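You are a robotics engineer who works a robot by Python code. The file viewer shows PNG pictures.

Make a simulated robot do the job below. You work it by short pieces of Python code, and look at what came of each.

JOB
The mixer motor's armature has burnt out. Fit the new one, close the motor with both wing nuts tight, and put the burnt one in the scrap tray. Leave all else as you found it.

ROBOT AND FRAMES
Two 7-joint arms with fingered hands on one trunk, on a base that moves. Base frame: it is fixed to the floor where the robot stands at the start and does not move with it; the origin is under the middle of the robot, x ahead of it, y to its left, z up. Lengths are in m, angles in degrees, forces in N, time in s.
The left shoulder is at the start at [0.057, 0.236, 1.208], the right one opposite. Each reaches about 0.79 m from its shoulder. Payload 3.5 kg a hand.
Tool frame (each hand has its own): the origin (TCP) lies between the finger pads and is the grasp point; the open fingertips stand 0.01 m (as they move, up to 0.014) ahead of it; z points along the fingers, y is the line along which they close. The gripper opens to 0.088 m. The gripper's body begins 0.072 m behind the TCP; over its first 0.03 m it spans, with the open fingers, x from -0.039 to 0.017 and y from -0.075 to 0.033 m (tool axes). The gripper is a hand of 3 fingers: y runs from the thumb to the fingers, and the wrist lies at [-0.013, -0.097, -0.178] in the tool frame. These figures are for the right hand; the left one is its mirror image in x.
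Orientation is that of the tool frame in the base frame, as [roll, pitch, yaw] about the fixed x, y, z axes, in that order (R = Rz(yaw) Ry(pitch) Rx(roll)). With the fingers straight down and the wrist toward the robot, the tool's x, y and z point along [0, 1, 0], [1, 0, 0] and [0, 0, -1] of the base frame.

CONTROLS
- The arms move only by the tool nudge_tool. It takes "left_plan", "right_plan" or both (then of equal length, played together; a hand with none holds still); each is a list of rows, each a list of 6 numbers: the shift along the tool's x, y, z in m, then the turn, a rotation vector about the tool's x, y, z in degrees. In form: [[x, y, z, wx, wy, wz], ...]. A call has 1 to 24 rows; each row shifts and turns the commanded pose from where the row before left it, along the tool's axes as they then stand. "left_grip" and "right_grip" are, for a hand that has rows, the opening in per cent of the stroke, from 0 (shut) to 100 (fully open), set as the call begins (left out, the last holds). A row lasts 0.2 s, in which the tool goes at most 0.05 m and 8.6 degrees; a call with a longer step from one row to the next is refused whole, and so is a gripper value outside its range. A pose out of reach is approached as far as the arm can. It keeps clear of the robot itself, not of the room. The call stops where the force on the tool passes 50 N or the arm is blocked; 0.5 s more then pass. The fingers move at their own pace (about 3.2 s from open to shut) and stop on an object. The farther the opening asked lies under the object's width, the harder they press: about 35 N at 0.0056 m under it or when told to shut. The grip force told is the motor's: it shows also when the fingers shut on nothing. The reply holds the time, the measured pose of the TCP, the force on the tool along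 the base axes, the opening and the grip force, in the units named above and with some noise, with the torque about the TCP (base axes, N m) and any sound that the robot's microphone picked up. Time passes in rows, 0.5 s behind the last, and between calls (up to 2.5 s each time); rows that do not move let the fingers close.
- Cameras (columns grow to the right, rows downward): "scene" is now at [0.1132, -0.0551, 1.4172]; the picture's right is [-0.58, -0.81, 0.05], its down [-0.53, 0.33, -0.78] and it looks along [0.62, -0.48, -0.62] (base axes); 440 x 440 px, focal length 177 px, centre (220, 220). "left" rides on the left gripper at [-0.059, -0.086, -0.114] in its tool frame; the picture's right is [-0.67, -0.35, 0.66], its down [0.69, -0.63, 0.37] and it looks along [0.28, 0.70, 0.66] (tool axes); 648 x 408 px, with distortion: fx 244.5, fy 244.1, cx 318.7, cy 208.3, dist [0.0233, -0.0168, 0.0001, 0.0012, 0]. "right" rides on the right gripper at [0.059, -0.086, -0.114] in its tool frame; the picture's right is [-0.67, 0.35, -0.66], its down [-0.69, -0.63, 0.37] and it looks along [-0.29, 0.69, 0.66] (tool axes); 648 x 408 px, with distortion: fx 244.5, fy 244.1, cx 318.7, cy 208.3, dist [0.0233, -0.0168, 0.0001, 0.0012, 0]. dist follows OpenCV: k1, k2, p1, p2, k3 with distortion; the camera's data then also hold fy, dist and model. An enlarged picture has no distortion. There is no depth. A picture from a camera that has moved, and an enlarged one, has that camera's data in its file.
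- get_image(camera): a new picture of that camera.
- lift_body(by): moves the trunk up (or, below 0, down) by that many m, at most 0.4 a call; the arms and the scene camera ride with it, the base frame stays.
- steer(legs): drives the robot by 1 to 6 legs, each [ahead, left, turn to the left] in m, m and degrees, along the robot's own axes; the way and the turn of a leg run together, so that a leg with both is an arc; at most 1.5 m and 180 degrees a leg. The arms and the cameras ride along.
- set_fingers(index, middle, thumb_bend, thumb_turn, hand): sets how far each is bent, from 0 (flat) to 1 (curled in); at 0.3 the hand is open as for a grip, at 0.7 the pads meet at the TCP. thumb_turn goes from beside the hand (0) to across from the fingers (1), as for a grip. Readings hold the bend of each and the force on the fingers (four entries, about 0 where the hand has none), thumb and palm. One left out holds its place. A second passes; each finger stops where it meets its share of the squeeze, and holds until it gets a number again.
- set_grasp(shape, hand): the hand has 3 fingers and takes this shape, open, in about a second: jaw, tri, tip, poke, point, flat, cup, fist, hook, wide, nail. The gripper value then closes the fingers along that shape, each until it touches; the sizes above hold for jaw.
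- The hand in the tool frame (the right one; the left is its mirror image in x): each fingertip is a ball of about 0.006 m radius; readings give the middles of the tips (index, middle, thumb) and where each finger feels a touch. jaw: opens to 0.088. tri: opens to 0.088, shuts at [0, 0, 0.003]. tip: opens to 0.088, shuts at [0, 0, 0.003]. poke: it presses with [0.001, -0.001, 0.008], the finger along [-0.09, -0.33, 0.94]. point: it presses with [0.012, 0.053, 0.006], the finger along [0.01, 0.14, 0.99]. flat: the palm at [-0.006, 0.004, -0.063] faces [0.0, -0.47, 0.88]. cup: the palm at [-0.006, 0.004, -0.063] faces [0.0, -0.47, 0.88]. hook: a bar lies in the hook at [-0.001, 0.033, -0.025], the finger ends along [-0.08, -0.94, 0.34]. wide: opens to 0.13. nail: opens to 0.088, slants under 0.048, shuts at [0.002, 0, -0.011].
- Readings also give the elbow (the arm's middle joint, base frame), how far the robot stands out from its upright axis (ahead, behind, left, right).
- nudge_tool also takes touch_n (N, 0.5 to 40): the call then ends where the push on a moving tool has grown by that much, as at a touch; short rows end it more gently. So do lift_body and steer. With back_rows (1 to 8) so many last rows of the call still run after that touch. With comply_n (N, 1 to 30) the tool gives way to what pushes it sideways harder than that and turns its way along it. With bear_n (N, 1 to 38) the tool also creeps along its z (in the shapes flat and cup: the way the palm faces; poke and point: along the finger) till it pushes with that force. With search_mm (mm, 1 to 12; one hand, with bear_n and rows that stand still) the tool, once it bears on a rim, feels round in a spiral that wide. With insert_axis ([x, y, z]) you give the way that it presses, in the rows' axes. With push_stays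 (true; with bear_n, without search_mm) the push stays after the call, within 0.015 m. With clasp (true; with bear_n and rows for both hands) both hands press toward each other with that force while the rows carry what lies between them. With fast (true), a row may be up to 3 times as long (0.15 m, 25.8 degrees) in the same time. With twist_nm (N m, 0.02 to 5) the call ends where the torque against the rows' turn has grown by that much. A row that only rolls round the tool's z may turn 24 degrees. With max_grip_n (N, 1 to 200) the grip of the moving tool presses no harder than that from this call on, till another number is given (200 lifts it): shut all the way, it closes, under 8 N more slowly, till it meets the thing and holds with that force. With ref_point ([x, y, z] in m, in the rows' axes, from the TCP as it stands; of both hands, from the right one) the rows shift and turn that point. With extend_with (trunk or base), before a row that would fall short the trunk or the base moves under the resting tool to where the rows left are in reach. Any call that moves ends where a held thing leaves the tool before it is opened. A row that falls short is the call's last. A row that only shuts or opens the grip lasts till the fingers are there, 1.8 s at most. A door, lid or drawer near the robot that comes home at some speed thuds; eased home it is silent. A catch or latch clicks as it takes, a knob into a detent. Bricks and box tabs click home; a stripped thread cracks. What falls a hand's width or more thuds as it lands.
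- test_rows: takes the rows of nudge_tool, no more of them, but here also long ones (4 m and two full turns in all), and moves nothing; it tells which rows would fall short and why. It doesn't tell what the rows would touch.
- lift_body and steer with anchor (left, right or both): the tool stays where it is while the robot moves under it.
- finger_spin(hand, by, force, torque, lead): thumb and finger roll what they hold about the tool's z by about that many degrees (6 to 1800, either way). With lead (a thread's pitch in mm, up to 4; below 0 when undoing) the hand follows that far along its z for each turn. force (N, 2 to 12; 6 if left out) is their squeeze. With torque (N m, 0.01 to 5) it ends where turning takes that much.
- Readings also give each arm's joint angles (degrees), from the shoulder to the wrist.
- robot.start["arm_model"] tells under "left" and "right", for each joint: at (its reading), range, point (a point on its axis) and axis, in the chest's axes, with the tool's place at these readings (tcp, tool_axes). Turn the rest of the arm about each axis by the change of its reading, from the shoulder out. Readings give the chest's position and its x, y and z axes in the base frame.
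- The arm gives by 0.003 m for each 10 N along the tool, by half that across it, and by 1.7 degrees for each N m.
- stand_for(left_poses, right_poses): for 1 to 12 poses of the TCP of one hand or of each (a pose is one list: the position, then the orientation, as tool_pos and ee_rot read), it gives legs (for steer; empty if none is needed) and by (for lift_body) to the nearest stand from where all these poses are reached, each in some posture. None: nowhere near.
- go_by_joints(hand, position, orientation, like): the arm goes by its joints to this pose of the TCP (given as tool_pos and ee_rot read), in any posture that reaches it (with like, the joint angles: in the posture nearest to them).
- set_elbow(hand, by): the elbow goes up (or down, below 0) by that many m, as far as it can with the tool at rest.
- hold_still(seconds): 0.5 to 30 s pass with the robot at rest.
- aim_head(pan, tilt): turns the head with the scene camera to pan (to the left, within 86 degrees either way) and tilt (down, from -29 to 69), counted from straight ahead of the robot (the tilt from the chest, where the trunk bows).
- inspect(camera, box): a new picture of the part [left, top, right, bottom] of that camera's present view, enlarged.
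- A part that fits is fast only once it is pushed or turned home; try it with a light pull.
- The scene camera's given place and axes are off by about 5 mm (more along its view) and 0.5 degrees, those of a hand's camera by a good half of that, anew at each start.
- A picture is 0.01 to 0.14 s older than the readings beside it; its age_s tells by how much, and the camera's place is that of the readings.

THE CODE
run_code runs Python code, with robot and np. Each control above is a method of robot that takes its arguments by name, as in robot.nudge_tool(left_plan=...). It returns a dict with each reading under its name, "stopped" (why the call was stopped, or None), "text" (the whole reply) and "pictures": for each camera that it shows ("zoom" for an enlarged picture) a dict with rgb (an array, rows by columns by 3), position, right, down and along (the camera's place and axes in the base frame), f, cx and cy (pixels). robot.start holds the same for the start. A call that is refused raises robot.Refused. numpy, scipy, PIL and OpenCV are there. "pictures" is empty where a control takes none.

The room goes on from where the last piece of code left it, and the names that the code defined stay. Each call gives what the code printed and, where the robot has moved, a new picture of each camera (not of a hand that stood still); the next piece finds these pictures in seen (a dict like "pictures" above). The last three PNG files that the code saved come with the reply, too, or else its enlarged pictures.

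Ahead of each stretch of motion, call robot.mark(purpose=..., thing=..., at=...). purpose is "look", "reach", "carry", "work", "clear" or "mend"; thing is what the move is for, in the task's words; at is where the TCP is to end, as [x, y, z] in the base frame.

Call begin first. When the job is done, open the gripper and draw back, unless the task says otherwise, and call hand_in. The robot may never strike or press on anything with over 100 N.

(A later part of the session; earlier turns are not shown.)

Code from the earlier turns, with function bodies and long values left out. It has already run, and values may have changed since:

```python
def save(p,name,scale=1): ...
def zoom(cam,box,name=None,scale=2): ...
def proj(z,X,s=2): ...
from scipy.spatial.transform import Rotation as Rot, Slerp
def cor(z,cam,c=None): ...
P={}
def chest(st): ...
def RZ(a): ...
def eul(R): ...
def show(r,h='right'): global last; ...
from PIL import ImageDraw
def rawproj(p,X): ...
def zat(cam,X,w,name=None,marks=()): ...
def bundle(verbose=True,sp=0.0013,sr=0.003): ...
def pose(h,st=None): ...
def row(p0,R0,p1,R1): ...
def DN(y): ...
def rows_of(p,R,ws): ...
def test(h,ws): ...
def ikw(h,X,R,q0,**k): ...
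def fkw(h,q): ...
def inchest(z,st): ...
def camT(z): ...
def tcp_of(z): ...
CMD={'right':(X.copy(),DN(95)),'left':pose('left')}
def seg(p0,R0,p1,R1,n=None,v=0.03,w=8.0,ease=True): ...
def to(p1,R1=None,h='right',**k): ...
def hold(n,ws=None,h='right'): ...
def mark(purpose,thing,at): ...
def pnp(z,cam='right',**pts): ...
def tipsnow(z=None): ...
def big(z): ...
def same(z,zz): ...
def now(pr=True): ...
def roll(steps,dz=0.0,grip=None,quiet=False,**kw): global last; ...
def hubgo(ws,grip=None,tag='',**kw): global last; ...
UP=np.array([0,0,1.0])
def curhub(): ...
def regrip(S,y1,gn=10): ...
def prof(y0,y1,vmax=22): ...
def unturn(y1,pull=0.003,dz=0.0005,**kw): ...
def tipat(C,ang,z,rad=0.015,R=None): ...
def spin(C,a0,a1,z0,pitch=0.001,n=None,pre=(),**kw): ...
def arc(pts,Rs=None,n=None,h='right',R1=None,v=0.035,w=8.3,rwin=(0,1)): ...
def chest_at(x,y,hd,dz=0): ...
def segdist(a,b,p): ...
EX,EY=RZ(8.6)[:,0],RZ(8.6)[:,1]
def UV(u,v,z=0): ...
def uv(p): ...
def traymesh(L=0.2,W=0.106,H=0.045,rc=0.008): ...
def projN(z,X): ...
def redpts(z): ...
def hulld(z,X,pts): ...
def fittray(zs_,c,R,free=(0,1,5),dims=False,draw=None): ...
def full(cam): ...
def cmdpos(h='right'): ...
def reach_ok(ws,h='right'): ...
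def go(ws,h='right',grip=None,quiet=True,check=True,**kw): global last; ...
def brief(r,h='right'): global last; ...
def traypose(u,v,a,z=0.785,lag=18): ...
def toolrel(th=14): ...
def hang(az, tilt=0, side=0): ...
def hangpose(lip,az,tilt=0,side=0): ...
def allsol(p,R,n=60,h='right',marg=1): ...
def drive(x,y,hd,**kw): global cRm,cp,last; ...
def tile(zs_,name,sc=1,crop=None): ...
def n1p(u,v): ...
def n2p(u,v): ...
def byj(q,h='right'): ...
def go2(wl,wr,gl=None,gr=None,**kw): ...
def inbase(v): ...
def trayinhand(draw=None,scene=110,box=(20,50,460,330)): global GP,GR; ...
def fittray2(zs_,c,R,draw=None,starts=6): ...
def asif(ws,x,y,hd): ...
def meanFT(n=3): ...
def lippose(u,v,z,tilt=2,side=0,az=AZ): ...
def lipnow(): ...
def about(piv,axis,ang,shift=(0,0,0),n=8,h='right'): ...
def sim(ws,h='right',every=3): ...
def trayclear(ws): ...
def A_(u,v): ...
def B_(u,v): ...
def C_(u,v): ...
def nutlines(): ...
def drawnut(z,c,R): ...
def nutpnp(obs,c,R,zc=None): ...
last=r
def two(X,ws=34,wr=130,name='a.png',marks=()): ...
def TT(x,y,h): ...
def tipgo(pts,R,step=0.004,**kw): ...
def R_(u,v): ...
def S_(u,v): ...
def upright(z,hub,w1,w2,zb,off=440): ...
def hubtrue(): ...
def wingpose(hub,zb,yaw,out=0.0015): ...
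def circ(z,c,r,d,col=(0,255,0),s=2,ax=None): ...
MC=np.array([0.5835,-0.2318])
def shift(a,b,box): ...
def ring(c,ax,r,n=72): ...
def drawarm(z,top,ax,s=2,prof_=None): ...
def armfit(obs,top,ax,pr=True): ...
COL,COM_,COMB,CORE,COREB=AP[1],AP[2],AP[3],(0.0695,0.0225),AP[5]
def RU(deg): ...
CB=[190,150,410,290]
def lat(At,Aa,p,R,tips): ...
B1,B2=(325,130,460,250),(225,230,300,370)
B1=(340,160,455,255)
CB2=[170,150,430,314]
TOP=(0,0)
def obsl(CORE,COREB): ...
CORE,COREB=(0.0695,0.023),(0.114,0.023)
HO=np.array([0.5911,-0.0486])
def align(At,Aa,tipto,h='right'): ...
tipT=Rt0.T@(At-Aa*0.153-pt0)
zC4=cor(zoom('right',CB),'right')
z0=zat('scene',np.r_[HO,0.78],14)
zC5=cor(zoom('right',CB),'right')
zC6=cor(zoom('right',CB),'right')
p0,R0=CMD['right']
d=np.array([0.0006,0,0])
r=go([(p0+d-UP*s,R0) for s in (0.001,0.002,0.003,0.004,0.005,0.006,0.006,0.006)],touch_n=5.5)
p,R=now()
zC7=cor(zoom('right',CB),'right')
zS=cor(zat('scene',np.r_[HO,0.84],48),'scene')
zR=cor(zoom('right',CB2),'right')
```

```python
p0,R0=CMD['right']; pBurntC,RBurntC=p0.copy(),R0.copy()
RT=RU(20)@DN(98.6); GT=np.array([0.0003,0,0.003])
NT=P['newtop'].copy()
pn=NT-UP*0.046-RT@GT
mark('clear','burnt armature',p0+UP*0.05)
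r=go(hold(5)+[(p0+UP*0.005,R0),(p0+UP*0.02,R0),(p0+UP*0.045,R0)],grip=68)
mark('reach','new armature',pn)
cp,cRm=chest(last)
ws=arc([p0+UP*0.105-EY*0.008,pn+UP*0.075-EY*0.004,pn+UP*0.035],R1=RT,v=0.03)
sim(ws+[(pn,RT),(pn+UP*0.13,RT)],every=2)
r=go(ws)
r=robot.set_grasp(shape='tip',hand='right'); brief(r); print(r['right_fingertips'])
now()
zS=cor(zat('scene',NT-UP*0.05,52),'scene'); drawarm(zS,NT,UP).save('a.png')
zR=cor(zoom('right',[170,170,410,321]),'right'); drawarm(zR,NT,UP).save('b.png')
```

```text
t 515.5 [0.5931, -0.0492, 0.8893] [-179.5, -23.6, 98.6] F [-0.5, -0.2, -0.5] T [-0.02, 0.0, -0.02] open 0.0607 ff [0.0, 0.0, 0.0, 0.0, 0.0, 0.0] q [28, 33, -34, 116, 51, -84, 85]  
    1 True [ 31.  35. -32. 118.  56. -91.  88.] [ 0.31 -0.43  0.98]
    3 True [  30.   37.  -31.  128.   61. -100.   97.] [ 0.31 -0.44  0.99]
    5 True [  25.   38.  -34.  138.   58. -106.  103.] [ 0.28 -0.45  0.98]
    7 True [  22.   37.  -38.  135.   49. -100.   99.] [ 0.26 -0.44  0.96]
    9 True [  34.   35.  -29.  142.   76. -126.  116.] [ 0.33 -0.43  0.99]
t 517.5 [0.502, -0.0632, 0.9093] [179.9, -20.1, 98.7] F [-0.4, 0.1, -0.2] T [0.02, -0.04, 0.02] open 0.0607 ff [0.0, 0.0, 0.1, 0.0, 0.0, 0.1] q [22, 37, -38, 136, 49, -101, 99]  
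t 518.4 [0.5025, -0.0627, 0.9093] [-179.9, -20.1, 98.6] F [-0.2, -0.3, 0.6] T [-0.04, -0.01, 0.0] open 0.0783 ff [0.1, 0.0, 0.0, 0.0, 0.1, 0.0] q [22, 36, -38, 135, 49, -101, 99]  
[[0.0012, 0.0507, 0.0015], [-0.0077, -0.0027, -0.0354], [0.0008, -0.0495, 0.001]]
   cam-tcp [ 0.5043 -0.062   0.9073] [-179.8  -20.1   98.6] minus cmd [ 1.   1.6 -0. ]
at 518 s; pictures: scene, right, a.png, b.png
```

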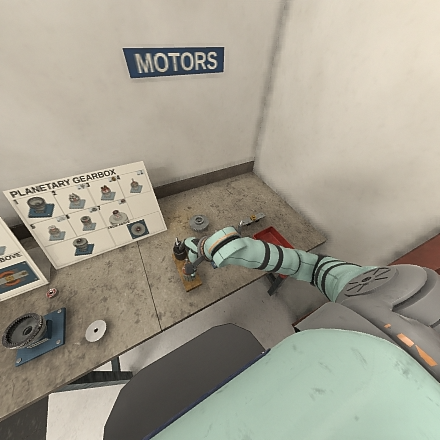

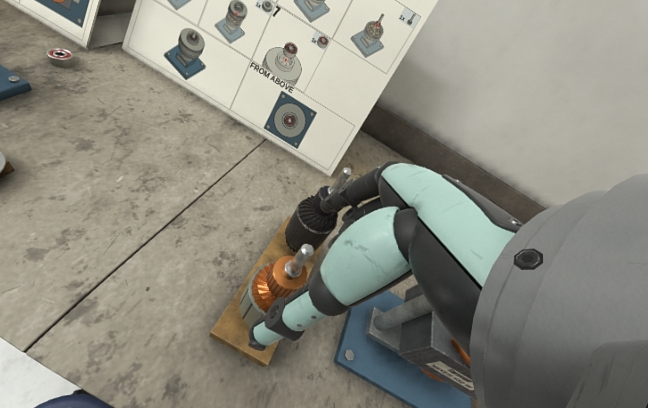

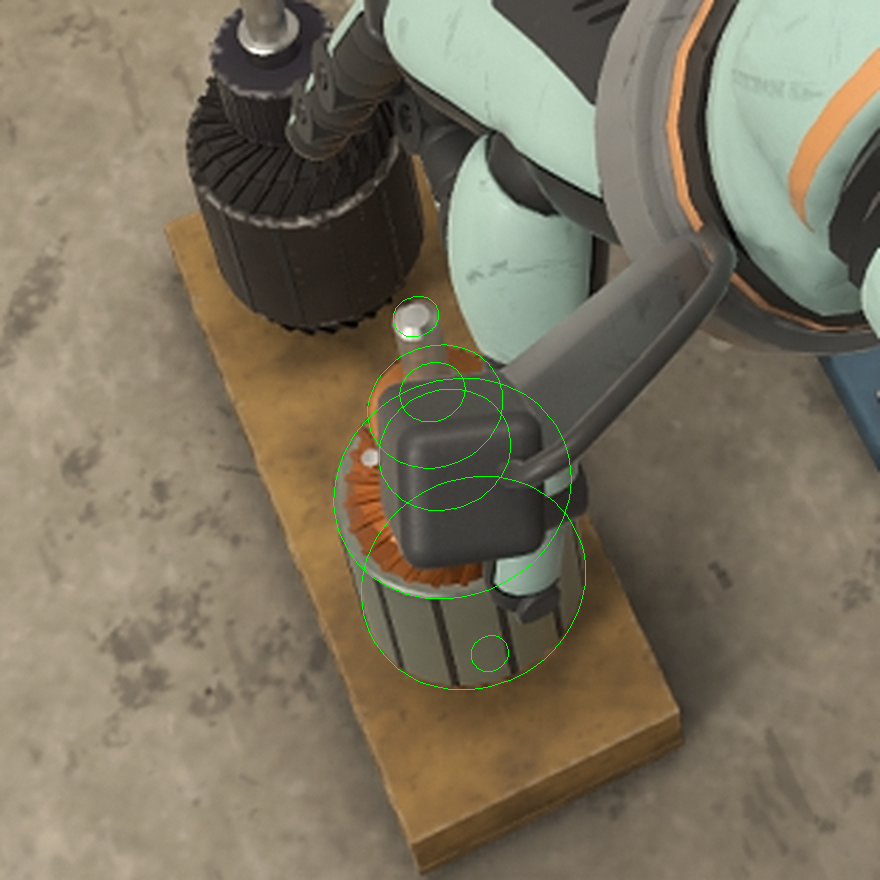

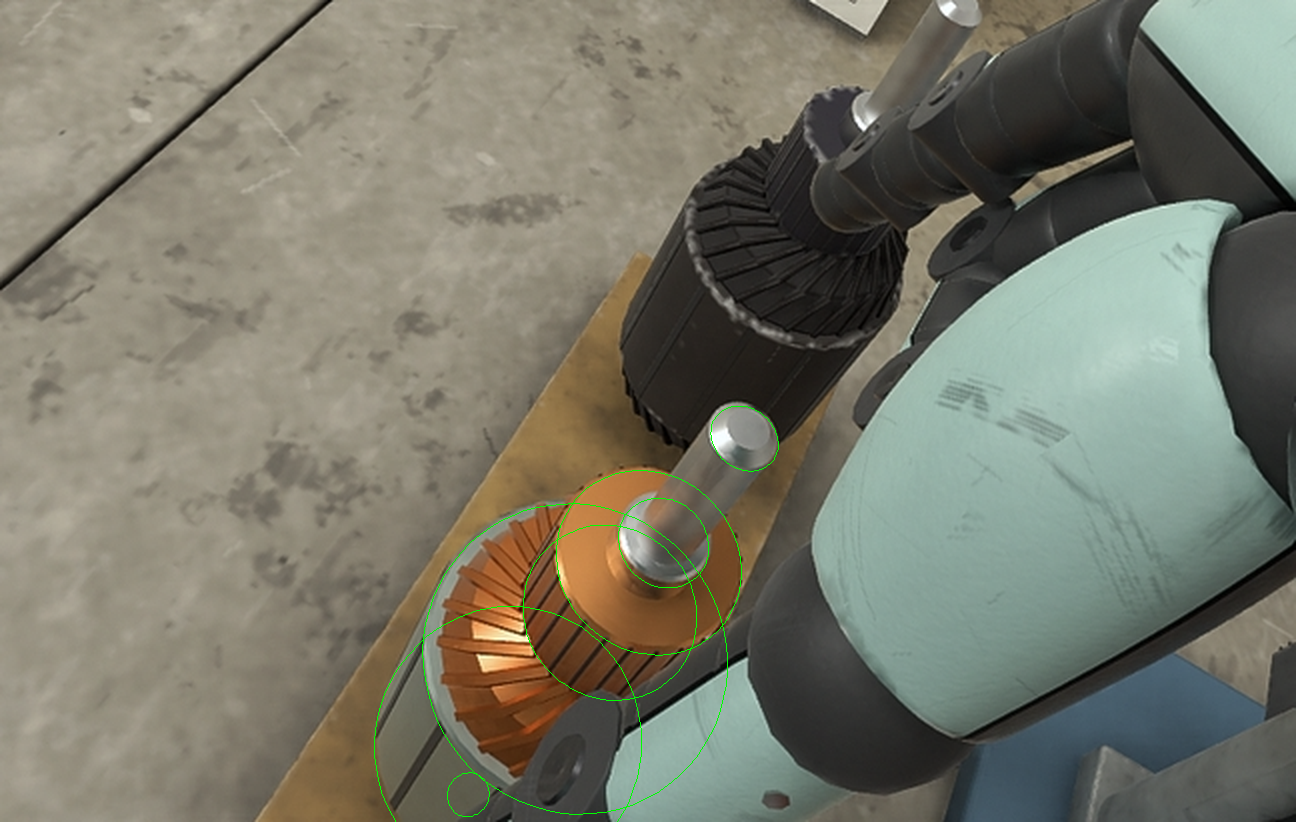

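```python
pnc=pn-np.array([0.0008,0.0014,0])
r=go(to(pnc,n=9)+[(pnc,RT)],grip=42); print(r['right_fingertips'])
p,R=now(); lat(NT,UP*1.0,p,R,r['right_fingertips'])
NBX=[215,165,395,278]
zR=cor(zoom('right',NBX),'right'); im=drawarm(zR,NT,UP); d=ImageDraw.Draw(im)
for t in r['right_fingertips']:
    a,b=proj(zR,p+R@np.array(t)); d.ellipse([a-3,b-3,a+3,b+3],fill=(255,0,0))
im.save('b.png')
```

```text
t 521.1 [0.5034, -0.0653, 0.8713] [-179.9, -20.1, 98.6] F [0.7, -0.4, 0.1] T [0.0, 0.0, 0.0] open 0.036 ff [0.1, 0.0, 0.0, 0.0, 0.0, 0.1] q [18, 37, -40, 131, 42, -91, 95]  
[[0.0001, 0.0235, 0.0033], [-0.0077, -0.0025, -0.0394], [0.0004, -0.0241, 0.0031]]
   cam-tcp [ 0.5041 -0.0633  0.8707] [-179.9  -20.1   98.6] minus cmd [ 1.5  1.7 -1.7]
   lateral 0.1  across 24.3  down 48.1
   lateral -21.9  across -1.7  down 10.6
   lateral 0.3  across -23.3  down 47.7
at 521 s; pictures: scene, right, b.png
```

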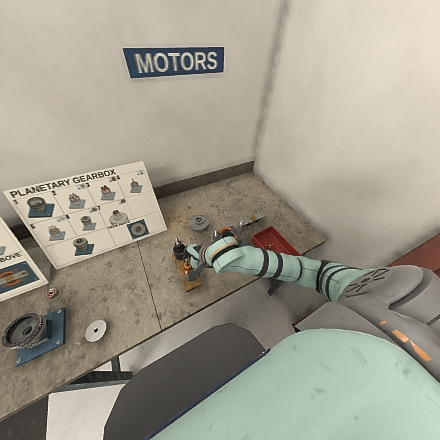

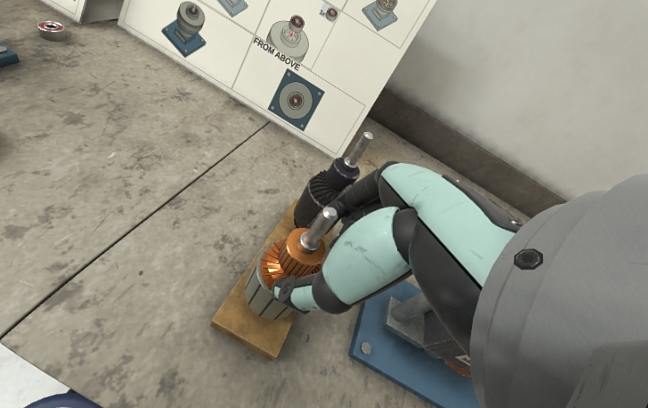

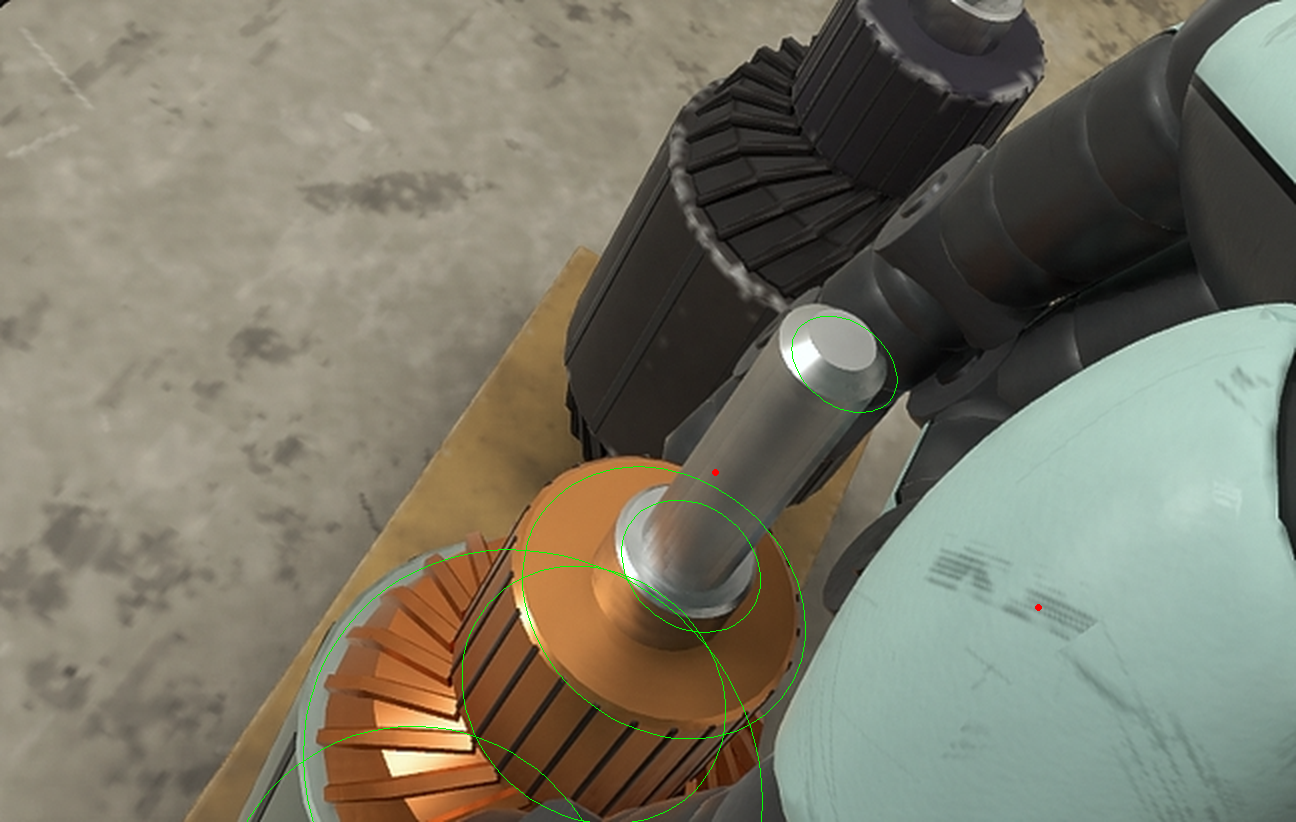

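```python
zRa=zR; pa_,Ra_=tcp_of(robot.get_image(camera='right')['pictures']['right'])
pnc=pnc+EY*0.0012+UP*0.0012
r=go([(pnc,RT)],grip=36)
zRb=cor(zoom('right',NBX),'right'); NB1=(300,235,385,325); s=shift(zRa,zRb,NB1); print('moved px',s,'wanted (4.5,6.5)')
print(r['right_fingertips']); now()
tile([zRa,zRb],'a.png')
```

```text
t 521.8 [0.5046, -0.0645, 0.8722] [-179.9, -20.1, 98.6] F [0.9, -0.8, 1.5] T [-0.03, 0.04, 0.03] open 0.0323 ff [0.1, 0.0, 0.0, 0.0, 0.1, 0.0] q [18, 37, -40, 131, 42, -92, 95]  
moved px (np.float64(1.12), np.float64(3.96), 0.99) wanted (4.5,6.5)
[[0.001, 0.0201, 0.0028], [-0.0084, -0.0033, -0.0398], [-0.0005, -0.0207, 0.0018]]
   cam-tcp [ 0.5034 -0.0632  0.8723] [-179.9  -20.1   98.6] minus cmd [ 1.   0.6 -1.3]
at 522 s; pictures: scene, right, a.png
```

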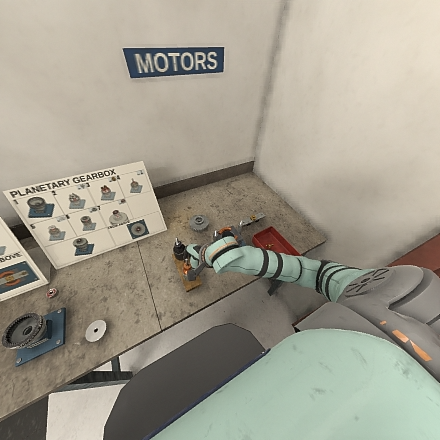

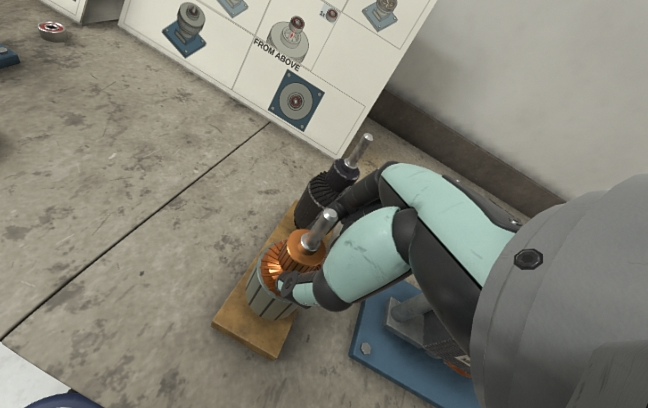

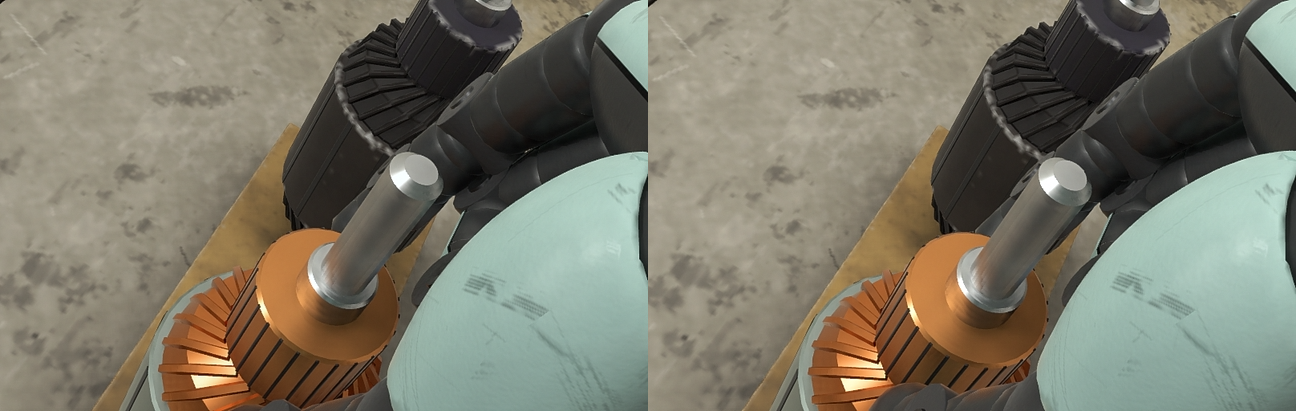

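```python
pnc=pnc+EY*0.0008
r=go([(pnc,RT)]*8,grip=0,max_grip_n=24); print(r['right_fingertips'],r['right_grip_force'])
p,R=now(); lat(NT,UP*1.0,p,R,r['right_fingertips']); lat(NT,UP*1.0,p,R,r['right_touch'])
NBY=[215,180,405,320]
zN0=cor(zoom('right',NBX),'right'); print(shift(zRb,zN0,NB1))
zf0=zoom('right',NBY)
tile([zRb,zN0],'a.png')
ff=r['right_finger forces']; ft=r['right_fingertips']
if min(ff[0],ff[4])>12 and abs(ft[0][0]-ft[2][0])<0.005:
    mark('carry','new armature',np.r_[MC,0.884])
    r=go([(pnc+UP*d,RT) for d in (0.002,0.005,0.008,0.01,0.01,0.01,0.01)],touch_n=16); print(r['right_fingertips']); now()
    zN1_=cor(zoom('right',NBX),'right'); print(shift(zN0,zN1_,NB1))
    tile([zf0,zoom('right',NBY)],'b.png')
```

```text
t 524.3 [0.5011, -0.0642, 0.8728] [-179.9, -20.1, 98.6] F [0.03, 0.16, 0.21] T [-0.01, -0.02, -0.01] open 0.0163 ff [22.1, 0.0, 0.0, 0.1, 22.2, 0.0] q [18, 36, -40, 131, 42, -92, 95] [[-0.0003, 0.0131, 0.0032], None, [-0.0001, -0.011, 0.0024]] 
[[0.001, 0.0153, 0.0031], [-0.0079, -0.0016, -0.0485], [0.0002, -0.0138, 0.0025]] 23.6
   cam-tcp [ 0.5034 -0.0617  0.8707] [-179.9  -20.    98.5] minus cmd [ 1.2  1.3 -2.8]
   lateral 2.5  across 15.7  down 47.5
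   lateral -23.5  across -1.2  down 2.0
   lateral 1.5  across -13.4  down 47.2
   lateral 1.3  across 13.5  down 48.0
   lateral 1.2  across -10.6  down 47.2
(np.int64(20), np.int64(16))
t 526.1 [0.5039, -0.0627, 0.883] [-179.8, -20.1, 98.5] F [-0.15, 0.15, -7.98] T [0.02, 0.05, -0.01] open 0.0158 ff [21.2, 0.1, 0.0, 0.0, 21.1, 0.1] q [19, 36, -40, 132, 44, -95, 96] [[0.0, 0.0128, 0.0032], None, [-0.0004, -0.0116, 0.0025]] 
[[0.001, 0.0153, 0.0031], [-0.0068, -0.0019, -0.05], [-0.0012, -0.0136, 0.0024]]
   cam-tcp [ 0.5051 -0.0617  0.8827] [-179.8  -20.1   98.6] minus cmd [ 2.9  1.3 -0.9]
(np.float64(1.29), np.float64(2.68), 0.97)
at 526 s; pictures: scene, right, a.png, b.png
```

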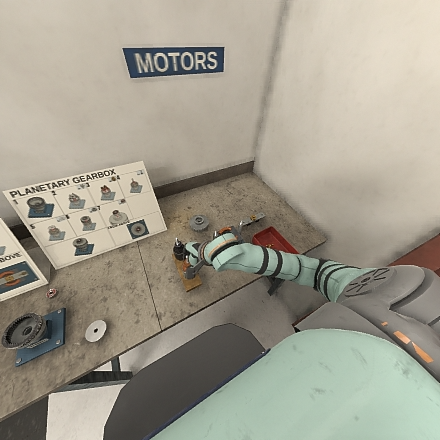

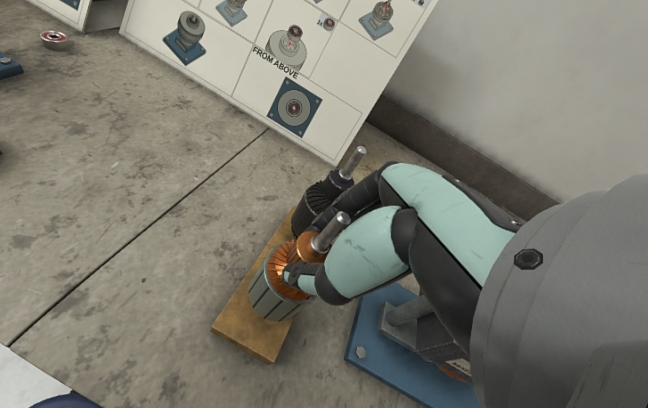

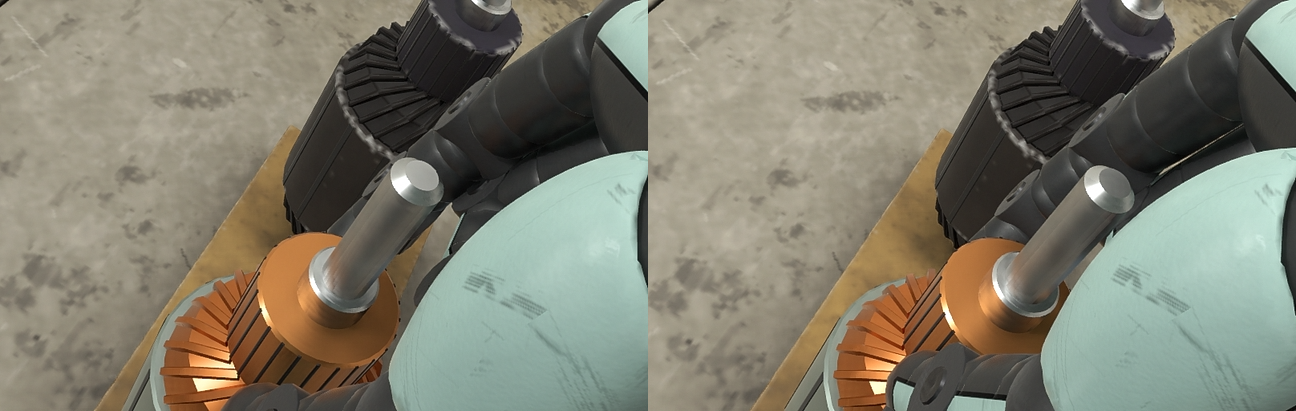

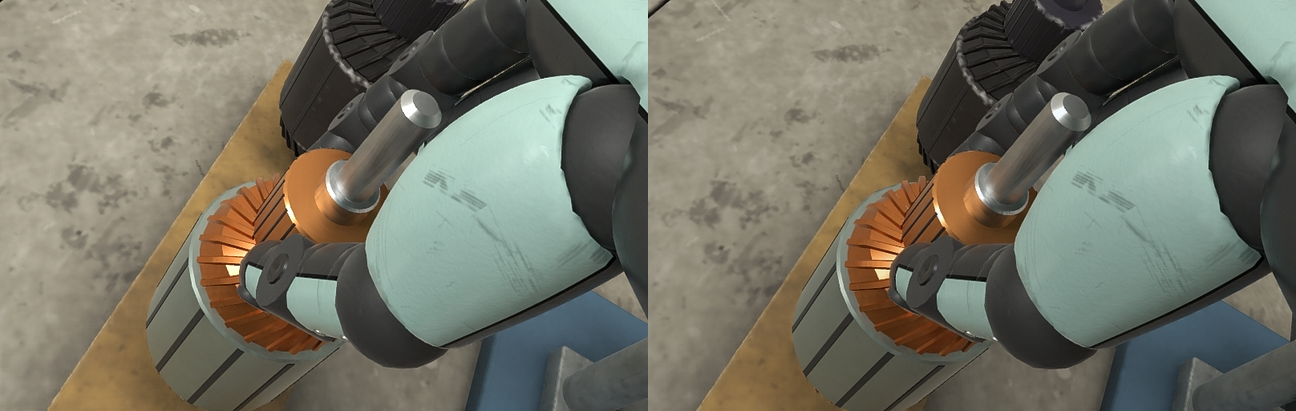

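```python
zR=cor(zoom('right',NBY,'b.png'),'right'); p,R=now()
zS=cor(zat('scene',NT-UP*0.04,52,'a.png'),'scene')
for nm,e in (('v',EY),('u',EX),('z',UP)):
    c=NT-UP*0.02; print(nm,(projN(zN1_,[c+e*0.001])-projN(zN1_,[c]))[0])
print(shift(zRb,zN0,(300,40,420,100)))
```

```text
cam-tcp [ 0.5051 -0.0617  0.8827] [-179.8  -20.1   98.6] minus cmd [ 2.9  1.3 -0.9]
v [-5.2848 -3.1543]
u [ 2.2699 -4.5497]
z [ 2.25   -2.8819]
(np.float64(4.12), np.float64(4.65), 0.99)
at 526 s; pictures: b.png, a.png
```

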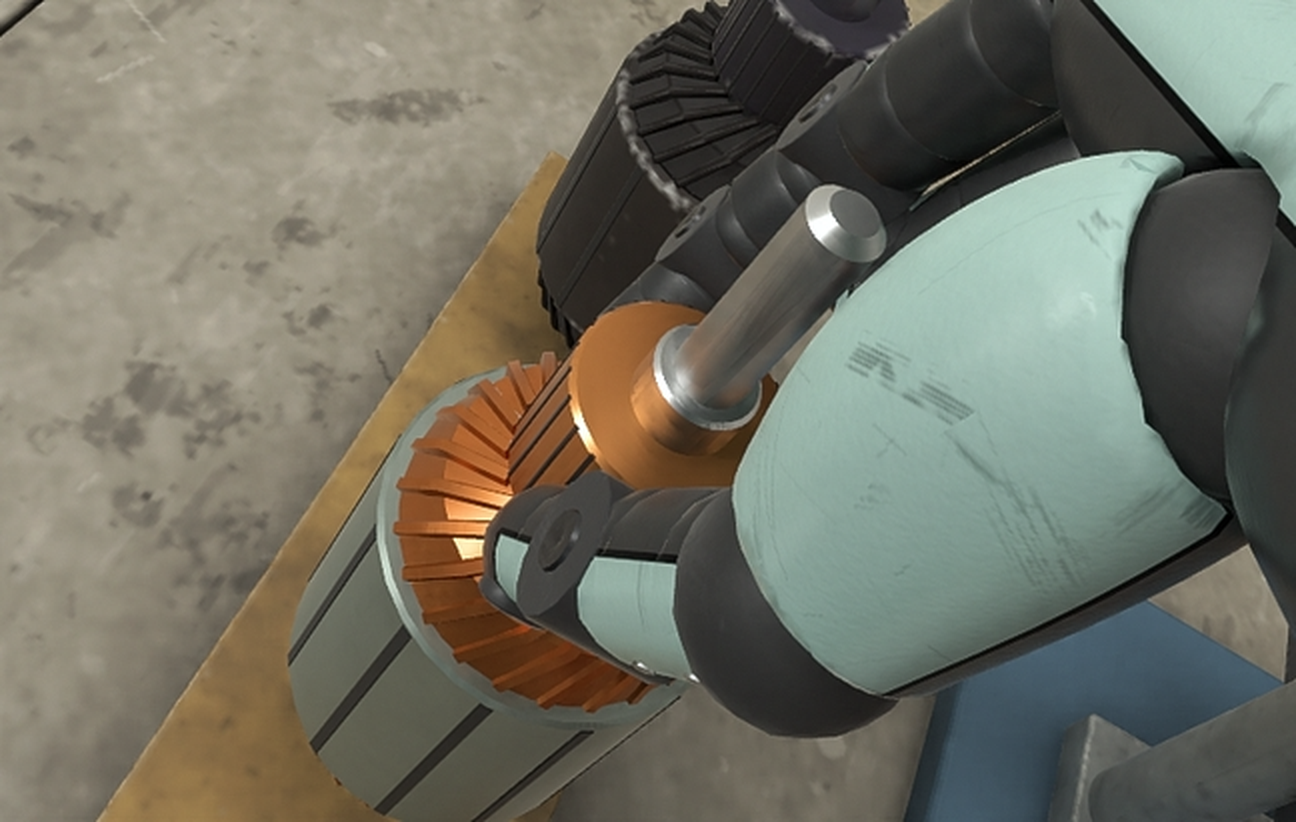

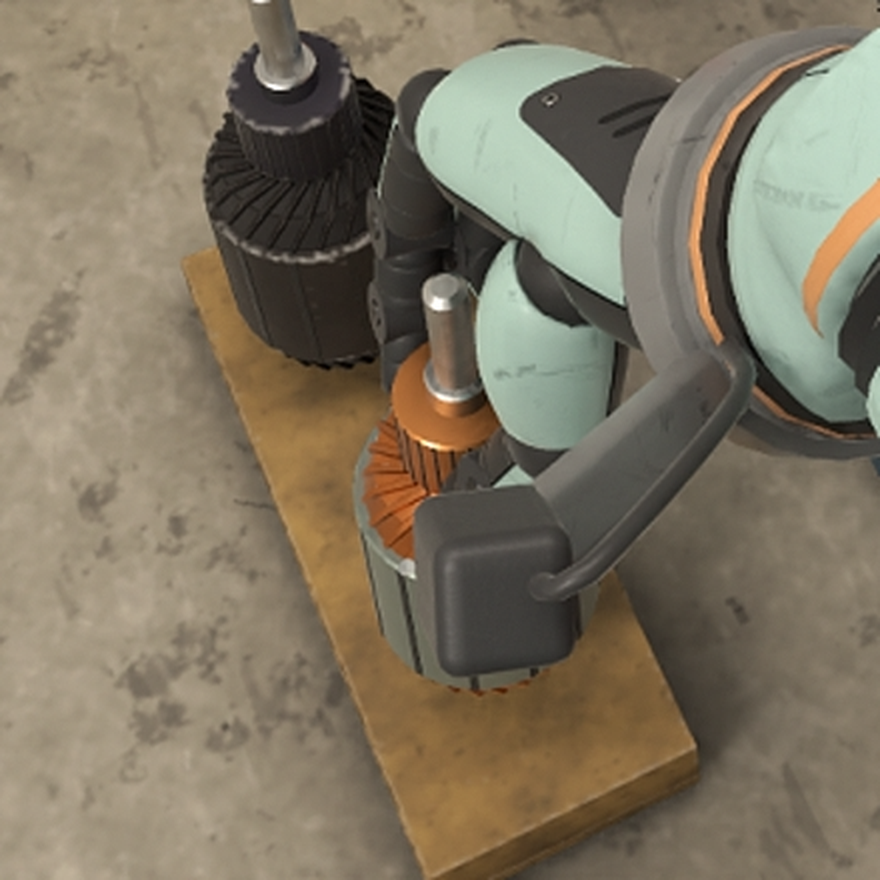

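```python
obs=[(zR,TOP,[(856,213)],2),(zR,TOP,[(856,213)],2),(zR,COL,[(690,325),(665,335),(653,365),(660,395),(682,420),(715,431),(745,423),(760,400)],2),
(zR,COM_,[(690,308),(650,301),(605,313),(578,342),(569,385),(578,430),(600,465),(775,383)],2),
(zR,CORE,[(500,367),(450,385),(405,430),(380,490),(378,550),(392,605),(425,658),(480,703),(550,725),(610,720),(660,697)],2),
(zR,COREB,[(289,660),(293,700),(312,752),(345,792),(378,813)],2),
(zS,TOP,[(442,288)],2),(zS,TOP,[(442,288)],2),(zS,COL,[(425,375),(430,394),(452,403),(475,397)],2),
(zS,COM_,[(425,345),(400,368),(391,400),(402,430),(430,448),(465,450),(490,438)],2),
(zS,CORE,[(375,430),(358,465),(355,500),(366,540),(395,570)],2),
(zS,COREB,[(385,640),(415,675),(450,688),(490,690),(530,680),(595,615)],2)]
At,Aa=armfit(obs,NT+UP*0.01,UP*1.0)
lat(At,Aa,p,R,last['right_fingertips']); lat(At,Aa,p,R,last['right_touch']); print('tip',At-Aa*0.153)
At2,Aa2=armfit(obs[:6],NT+UP*0.01,UP*1.0); lat(At2,Aa2,p,R,last['right_fingertips'])
```

```text
top [ 0.5088 -0.0663  0.9266] axis [ 0.031 -0.032  0.999] tilt 2.6 rms 3.0
   lateral 5.4  across 13.6  down 46.4
   lateral -18.4  across -4.7  down -1.2
   lateral 3.1  across -15.3  down 47.1
   lateral 4.5  across 11.1  down 46.9
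   lateral 3.9  across -13.3  down 46.9
tip [ 0.5041 -0.0614  0.7738]
top [ 0.5096 -0.0664  0.9259] axis [ 0.0359 -0.0372  0.9987] tilt 3.0 rms 2.3
   lateral 5.4  across 12.9  down 45.7
   lateral -18.2  across -5.6  down -2.1
   lateral 3.0  across -16.0  down 46.5
at 526 s; pictures: none, as the robot has not moved
```

```python
mark('mend','new armature',pnc-EY*0.004)
r=go([(pnc+UP*d,RT) for d in (0.007,0.004,0.0015,-0.0005)])
r=go(hold(3),grip=35)
pnc2=pnc-EY*0.0042+EX*0.0005+UP*0.0003
r=go([(pnc2,RT)]*2); print(r['right_fingertips'])
p,R=now(); zR2=cor(zoom('right',NBY),'right')
drawarm(zR2,At-UP*0.0105,Aa).save('b.png')
```

```text
t 527.2 [0.5035, -0.0646, 0.8744] [-179.9, -20.1, 98.6] F [0.2, 0.7, -7.2] T [-0.01, 0.01, -0.01] open 0.0161 ff [21.2, 0.0, 0.0, 0.0, 20.6, 0.1] q [18, 36, -40, 132, 42, -92, 95] [[0.0, 0.0117, 0.0026], None, [-0.0003, -0.011, 0.0019]] 
t 528.8 [0.5025, -0.0629, 0.8726] [-179.9, -20.1, 98.6] F [0.02, -0.1, -1.02] T [-0.04, 0.01, -0.02] open 0.0295 ff [0.0, 0.0, 0.0, 0.1, 0.0, 0.0] q [18, 36, -40, 131, 42, -92, 95]  
t 529.3 [0.503, -0.067, 0.8739] [-179.9, -20.1, 98.6] F [0.9, 0.0, 0.3] T [0.0, 0.02, -0.01] open 0.0295 ff [0.1, 0.1, 0.0, 0.0, 0.0, 0.0] q [18, 37, -40, 132, 42, -92, 94]  
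[[0.001, 0.0223, 0.0039], [-0.0071, -0.0034, -0.0402], [-0.0001, -0.0217, 0.0033]]
   cam-tcp [ 0.504  -0.0665  0.8727] [-179.8  -20.2   98.6] minus cmd [ 0.7  0.6 -1.2]
at 529 s; pictures: scene, right, b.png
```

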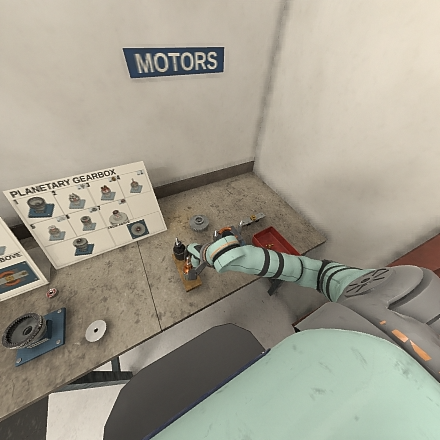

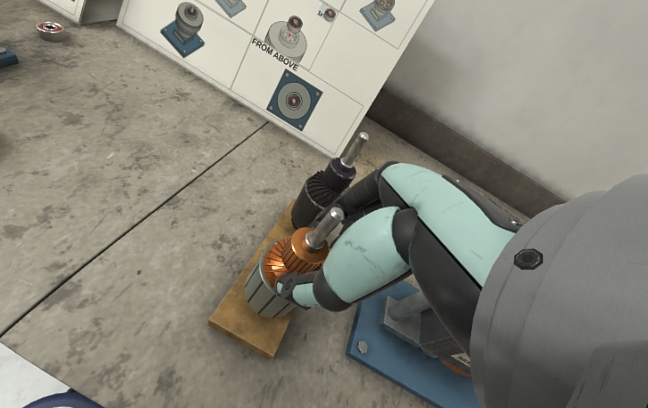

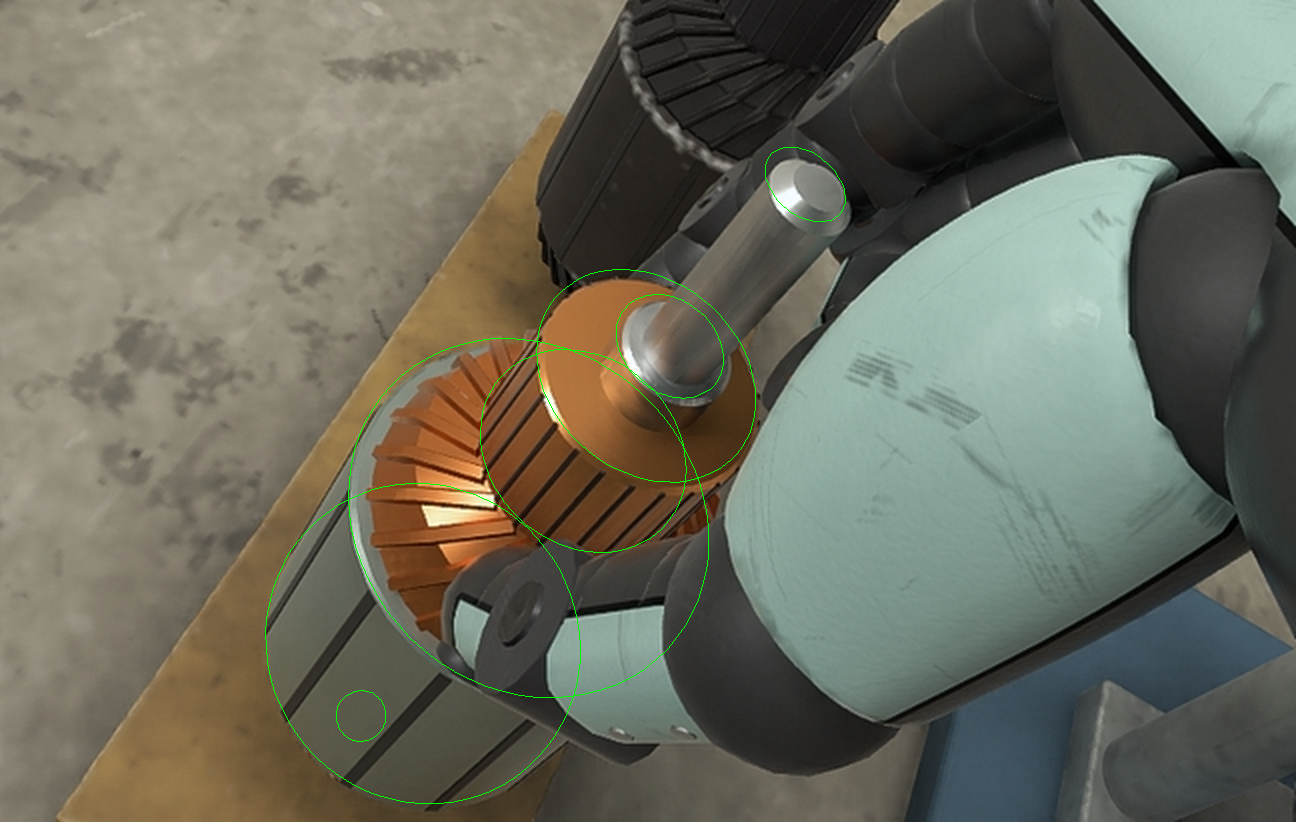

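```python
zR=zR2
obs=[(zR,TOP,[(819,186)],2),(zR,TOP,[(819,186)],2),(zR,COL,[(660,301),(635,310),(622,338),(628,368),(650,393),(685,405),(715,397),(731,370)],2),
(zR,COM_,[(665,286),(620,279),(575,291),(548,320),(539,362),(549,408),(580,455),(625,485),(675,493),(725,478),(752,440),(755,385)],2),
(zR,CORE,[(470,348),(420,368),(375,412),(350,475),(349,530),(362,585),(395,638),(435,675)],2),
(zR,COREB,[(266,635),(270,680),(287,722),(315,760),(348,787),(430,810),(480,805),(530,785)],2)]
At,Aa=armfit(obs,At-UP*0.0105,Aa); lat(At,Aa,p,R,last['right_fingertips']); print(At-Aa*0.153)
```

```text
top [ 0.5065 -0.0672  0.918 ] axis [ 0.022  -0.0318  0.9993] tilt 2.2 rms 2.3
   lateral 1.6  across 20.8  down 48.5
   lateral -19.9  across -5.4  down 9.5
   lateral 0.4  across -23.2  down 48.9
[ 0.5031 -0.0623  0.7652]
at 529 s; pictures: none, as the robot has not moved
```

```python
pnc2=pnc2-EY*0.0006+EX*0.0006+UP*0.0006
r=go([(pnc2,RT)]*7,grip=0,max_grip_n=6); print(r['right_fingertips'])
zR3=cor(zoom('right',NBY),'right'); YB=(275,140,355,200); print(shift(zR2,zR3,YB))
r=go(hold(4),max_grip_n=24); print(r['right_fingertips'])
zR4=cor(zoom('right',NBY),'right'); print(shift(zR2,zR4,YB))
p,R=now(); tile([zR3,zR4],'a.png'); save(zR4,'b.png',2)
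```

```text
t 530.8 [0.5037, -0.0663, 0.8741] [-179.9, -20.1, 98.7] F [0.1, 0.02, 0.17] T [0.02, 0.02, 0.01] open 0.0201 ff [5.7, 0.0, 0.1, 0.0, 5.9, 0.0] q [18, 37, -40, 132, 42, -92, 94] [[-0.001, 0.0125, 0.0033], None, [-0.0005, -0.0127, 0.0038]] 
[[0.0002, 0.0145, 0.0029], [-0.0071, -0.0029, -0.0454], [0.0, -0.0189, 0.0027]]
(np.float64(-7.1), np.float64(9.73), 0.96)
t 531.7 [0.5038, -0.0664, 0.874] [-179.9, -20.1, 98.7] F [-0.16, 0.43, -0.24] T [-0.02, -0.01, 0.01] open 0.017 ff [22.8, 0.1, 0.0, 0.0, 22.8, 0.0] q [18, 37, -40, 132, 42, -92, 94] [[0.0008, 0.0115, 0.0033], None, [0.0, -0.0134, 0.0016]] 
[[0.0002, 0.0145, 0.0029], [-0.0065, -0.0024, -0.0496], [0.0008, -0.0166, 0.002]]
(np.float64(-5.14), np.float64(6.71), 0.96)
   cam-tcp [ 0.5054 -0.0661  0.8736] [-179.9  -20.1   98.5] minus cmd [ 1.4  1.5 -0.9]
at 532 s; pictures: scene, right, a.png, b.png
```

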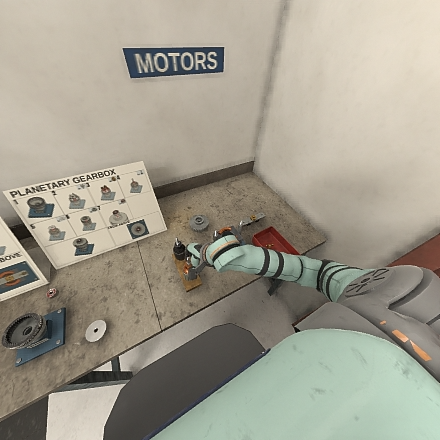

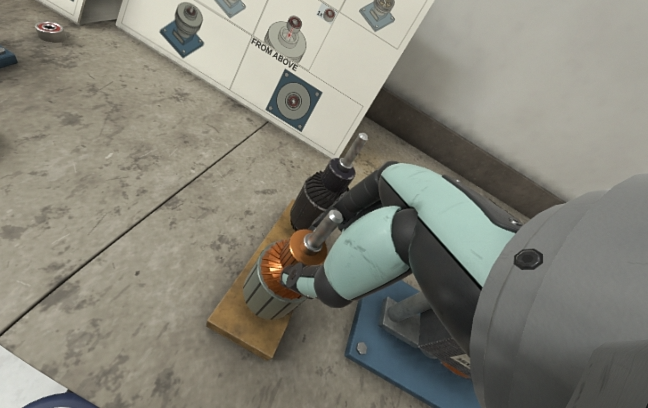

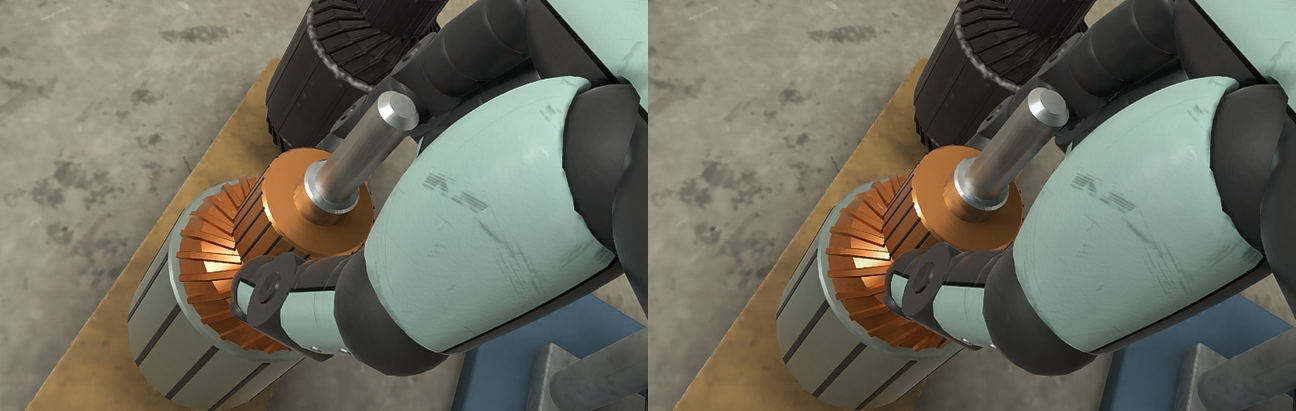

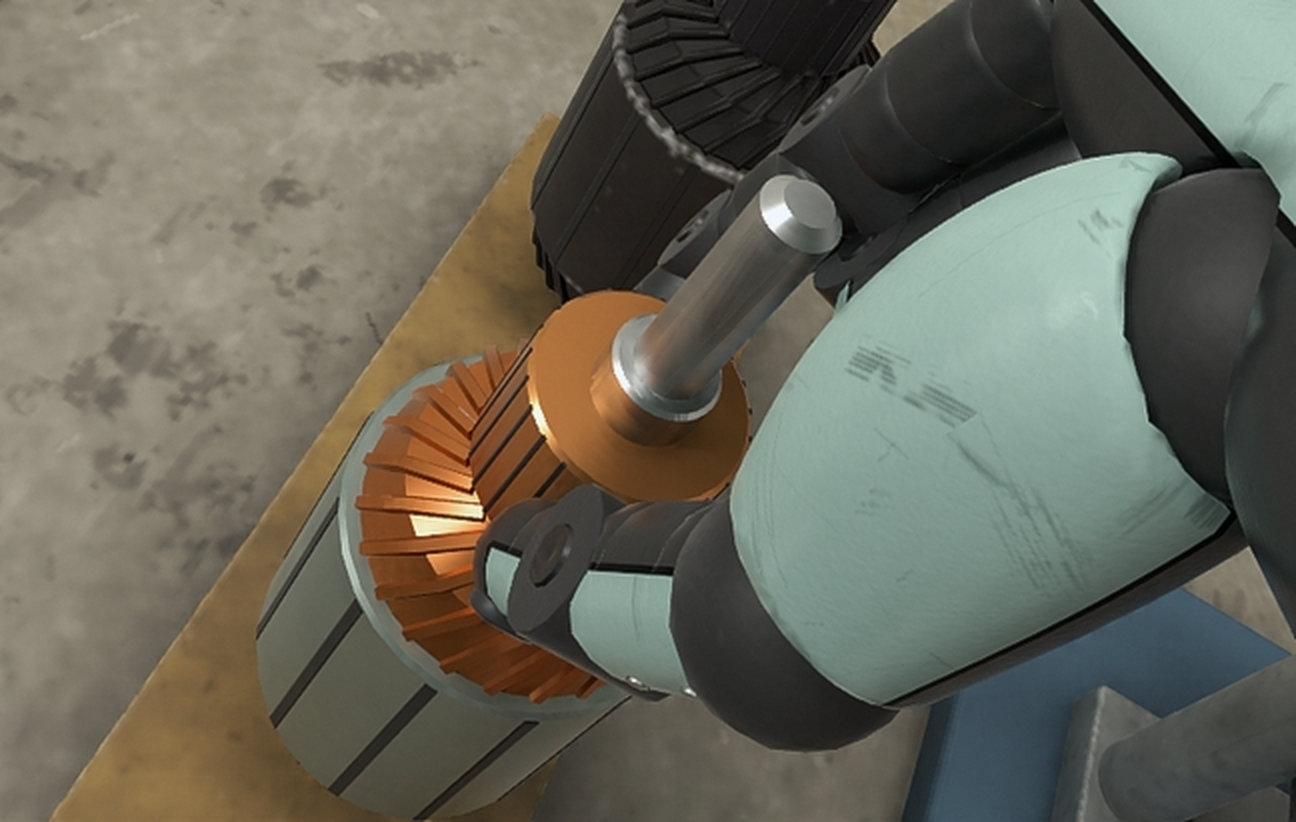

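```python
mark('carry','new armature',np.r_[MC,0.884])
r=go([(pnc2+UP*d,RT) for d in (0.002,0.005,0.008,0.011)])
zR5=cor(zoom('right',NBY),'right'); YB=(270,147,350,207); s=shift(zR4,zR5,YB); print(s,r['right_fingertips'])
assert max(map(abs,s[:2]))<6 and r['right_force'][2]<-6
Q=Rot.from_rotvec(np.cross([0.010,-0.030,0.9995],UP)).as_matrix()
RM=RZ(18)@Q@RT; GT=np.array([0.0,-0.001,0.0027])
pm=np.r_[MC,0.945]-RM@GT-np.array([0.001,0.0012,0])
cp,cRm=chest(last)
ws=arc([pnc2+UP*0.05,(0.518,-0.085,1.005),(0.538,-0.205,1.008),pm+UP*0.065,pm],R1=RM,v=0.021,rwin=(0.06,0.5)); print(len(ws)); sim(ws,every=3)
for w in ws: 
    t=w[0]-UP*0.109
    if t[1]<-0.13: print((t*1000).round(),round(np.linalg.norm((t-P['studL'])[:2])*1000),end=' | ')
r=go(ws+hold(24-len(ws) if len(ws)>21 else 2,ws)); print(r['right_fingertips']); p,R=now()
zR=cor(zoom('right',NBY,'b.png'),'right'); print(shift(zR5,zR,YB))
zS=cor(zat('scene',np.r_[MC,0.91],52,'a.png'),'scene')
```

```text
t 533.0 [0.5038, -0.0674, 0.885] [-179.9, -20.1, 98.6] F [-0.9, -0.4, -7.7] T [0.0, -0.04, -0.02] open 0.0168 ff [21.9, 0.0, 0.1, 0.0, 21.6, 0.0] q [19, 38, -39, 133, 45, -94, 96] [[-0.0003, 0.0118, 0.0034], None, [-0.0006, -0.0128, 0.0019]] 
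(np.float64(-1.41), np.float64(2.67), 0.97) [[0.0002, 0.0145, 0.0029], [-0.0065, -0.0024, -0.0496], [-0.0014, -0.016, 0.0021]]
21
    2 True [  22.   38.  -36.  136.   52. -101.   97.] [ 0.27 -0.45  0.97]
    5 True [  29.   42.  -31.  138.   67. -104.   96.] [ 0.3  -0.47  1.  ]
    8 True [ 31.  53. -22. 138.  82. -98.  85.] [ 0.3  -0.51  1.04]
    11 True [ 21.  61. -10. 135.  91. -87.  67.] [ 0.25 -0.54  1.06]
    14 True [ 17.  65.  -3. 126.  98. -83.  54.] [ 0.23 -0.55  1.08]
    17 True [ 16.  62.  -5. 120.  96. -80.  46.] [ 0.23 -0.55  1.06]
    20 True [ 14.  59.  -7. 118.  91. -77.  42.] [ 0.22 -0.54  1.05]
[ 526. -132.  897.] 70 | [ 529. -152.  898.] 54 | [ 533. -172.  898.] 44 | [ 537. -192.  899.] 40 | [ 547. -208.  900.] 40 | [ 562. -220.  901.] 42 | [ 576. -229.  899.] 48 | [ 583. -233.  885.] 53 | [ 584. -233.  871.] 54 | [ 584. -233.  858.] 54 | [ 584. -233.  847.] 54 | [ 584. -233.  839.] 54 | t 537.7 [0.5836, -0.2329, 0.9452] [179.8, -18.4, 116.5] F [0.16, -0.23, -8.26] T [-0.04, -0.01, 0.01] open 0.0168 ff [21.1, 0.0, 0.0, 0.0, 21.0, 0.0] q [13, 52, -2, 119, 91, -86, 42] [[-0.0002, 0.0117, 0.0029], None, [0.0007, -0.0129, 0.0028]] 
[[0.0, 0.0139, 0.0034], [-0.0065, -0.0024, -0.0496], [0.0, -0.0161, 0.0015]]
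   cam-tcp [ 0.5834 -0.2321  0.9432] [179.8 -18.3 116.7] minus cmd [-0.4  1.2 -4.4]
(np.float64(-1.36), np.float64(-1.57), 0.88)
at 538 s; pictures: scene, right, b.png, a.png
```

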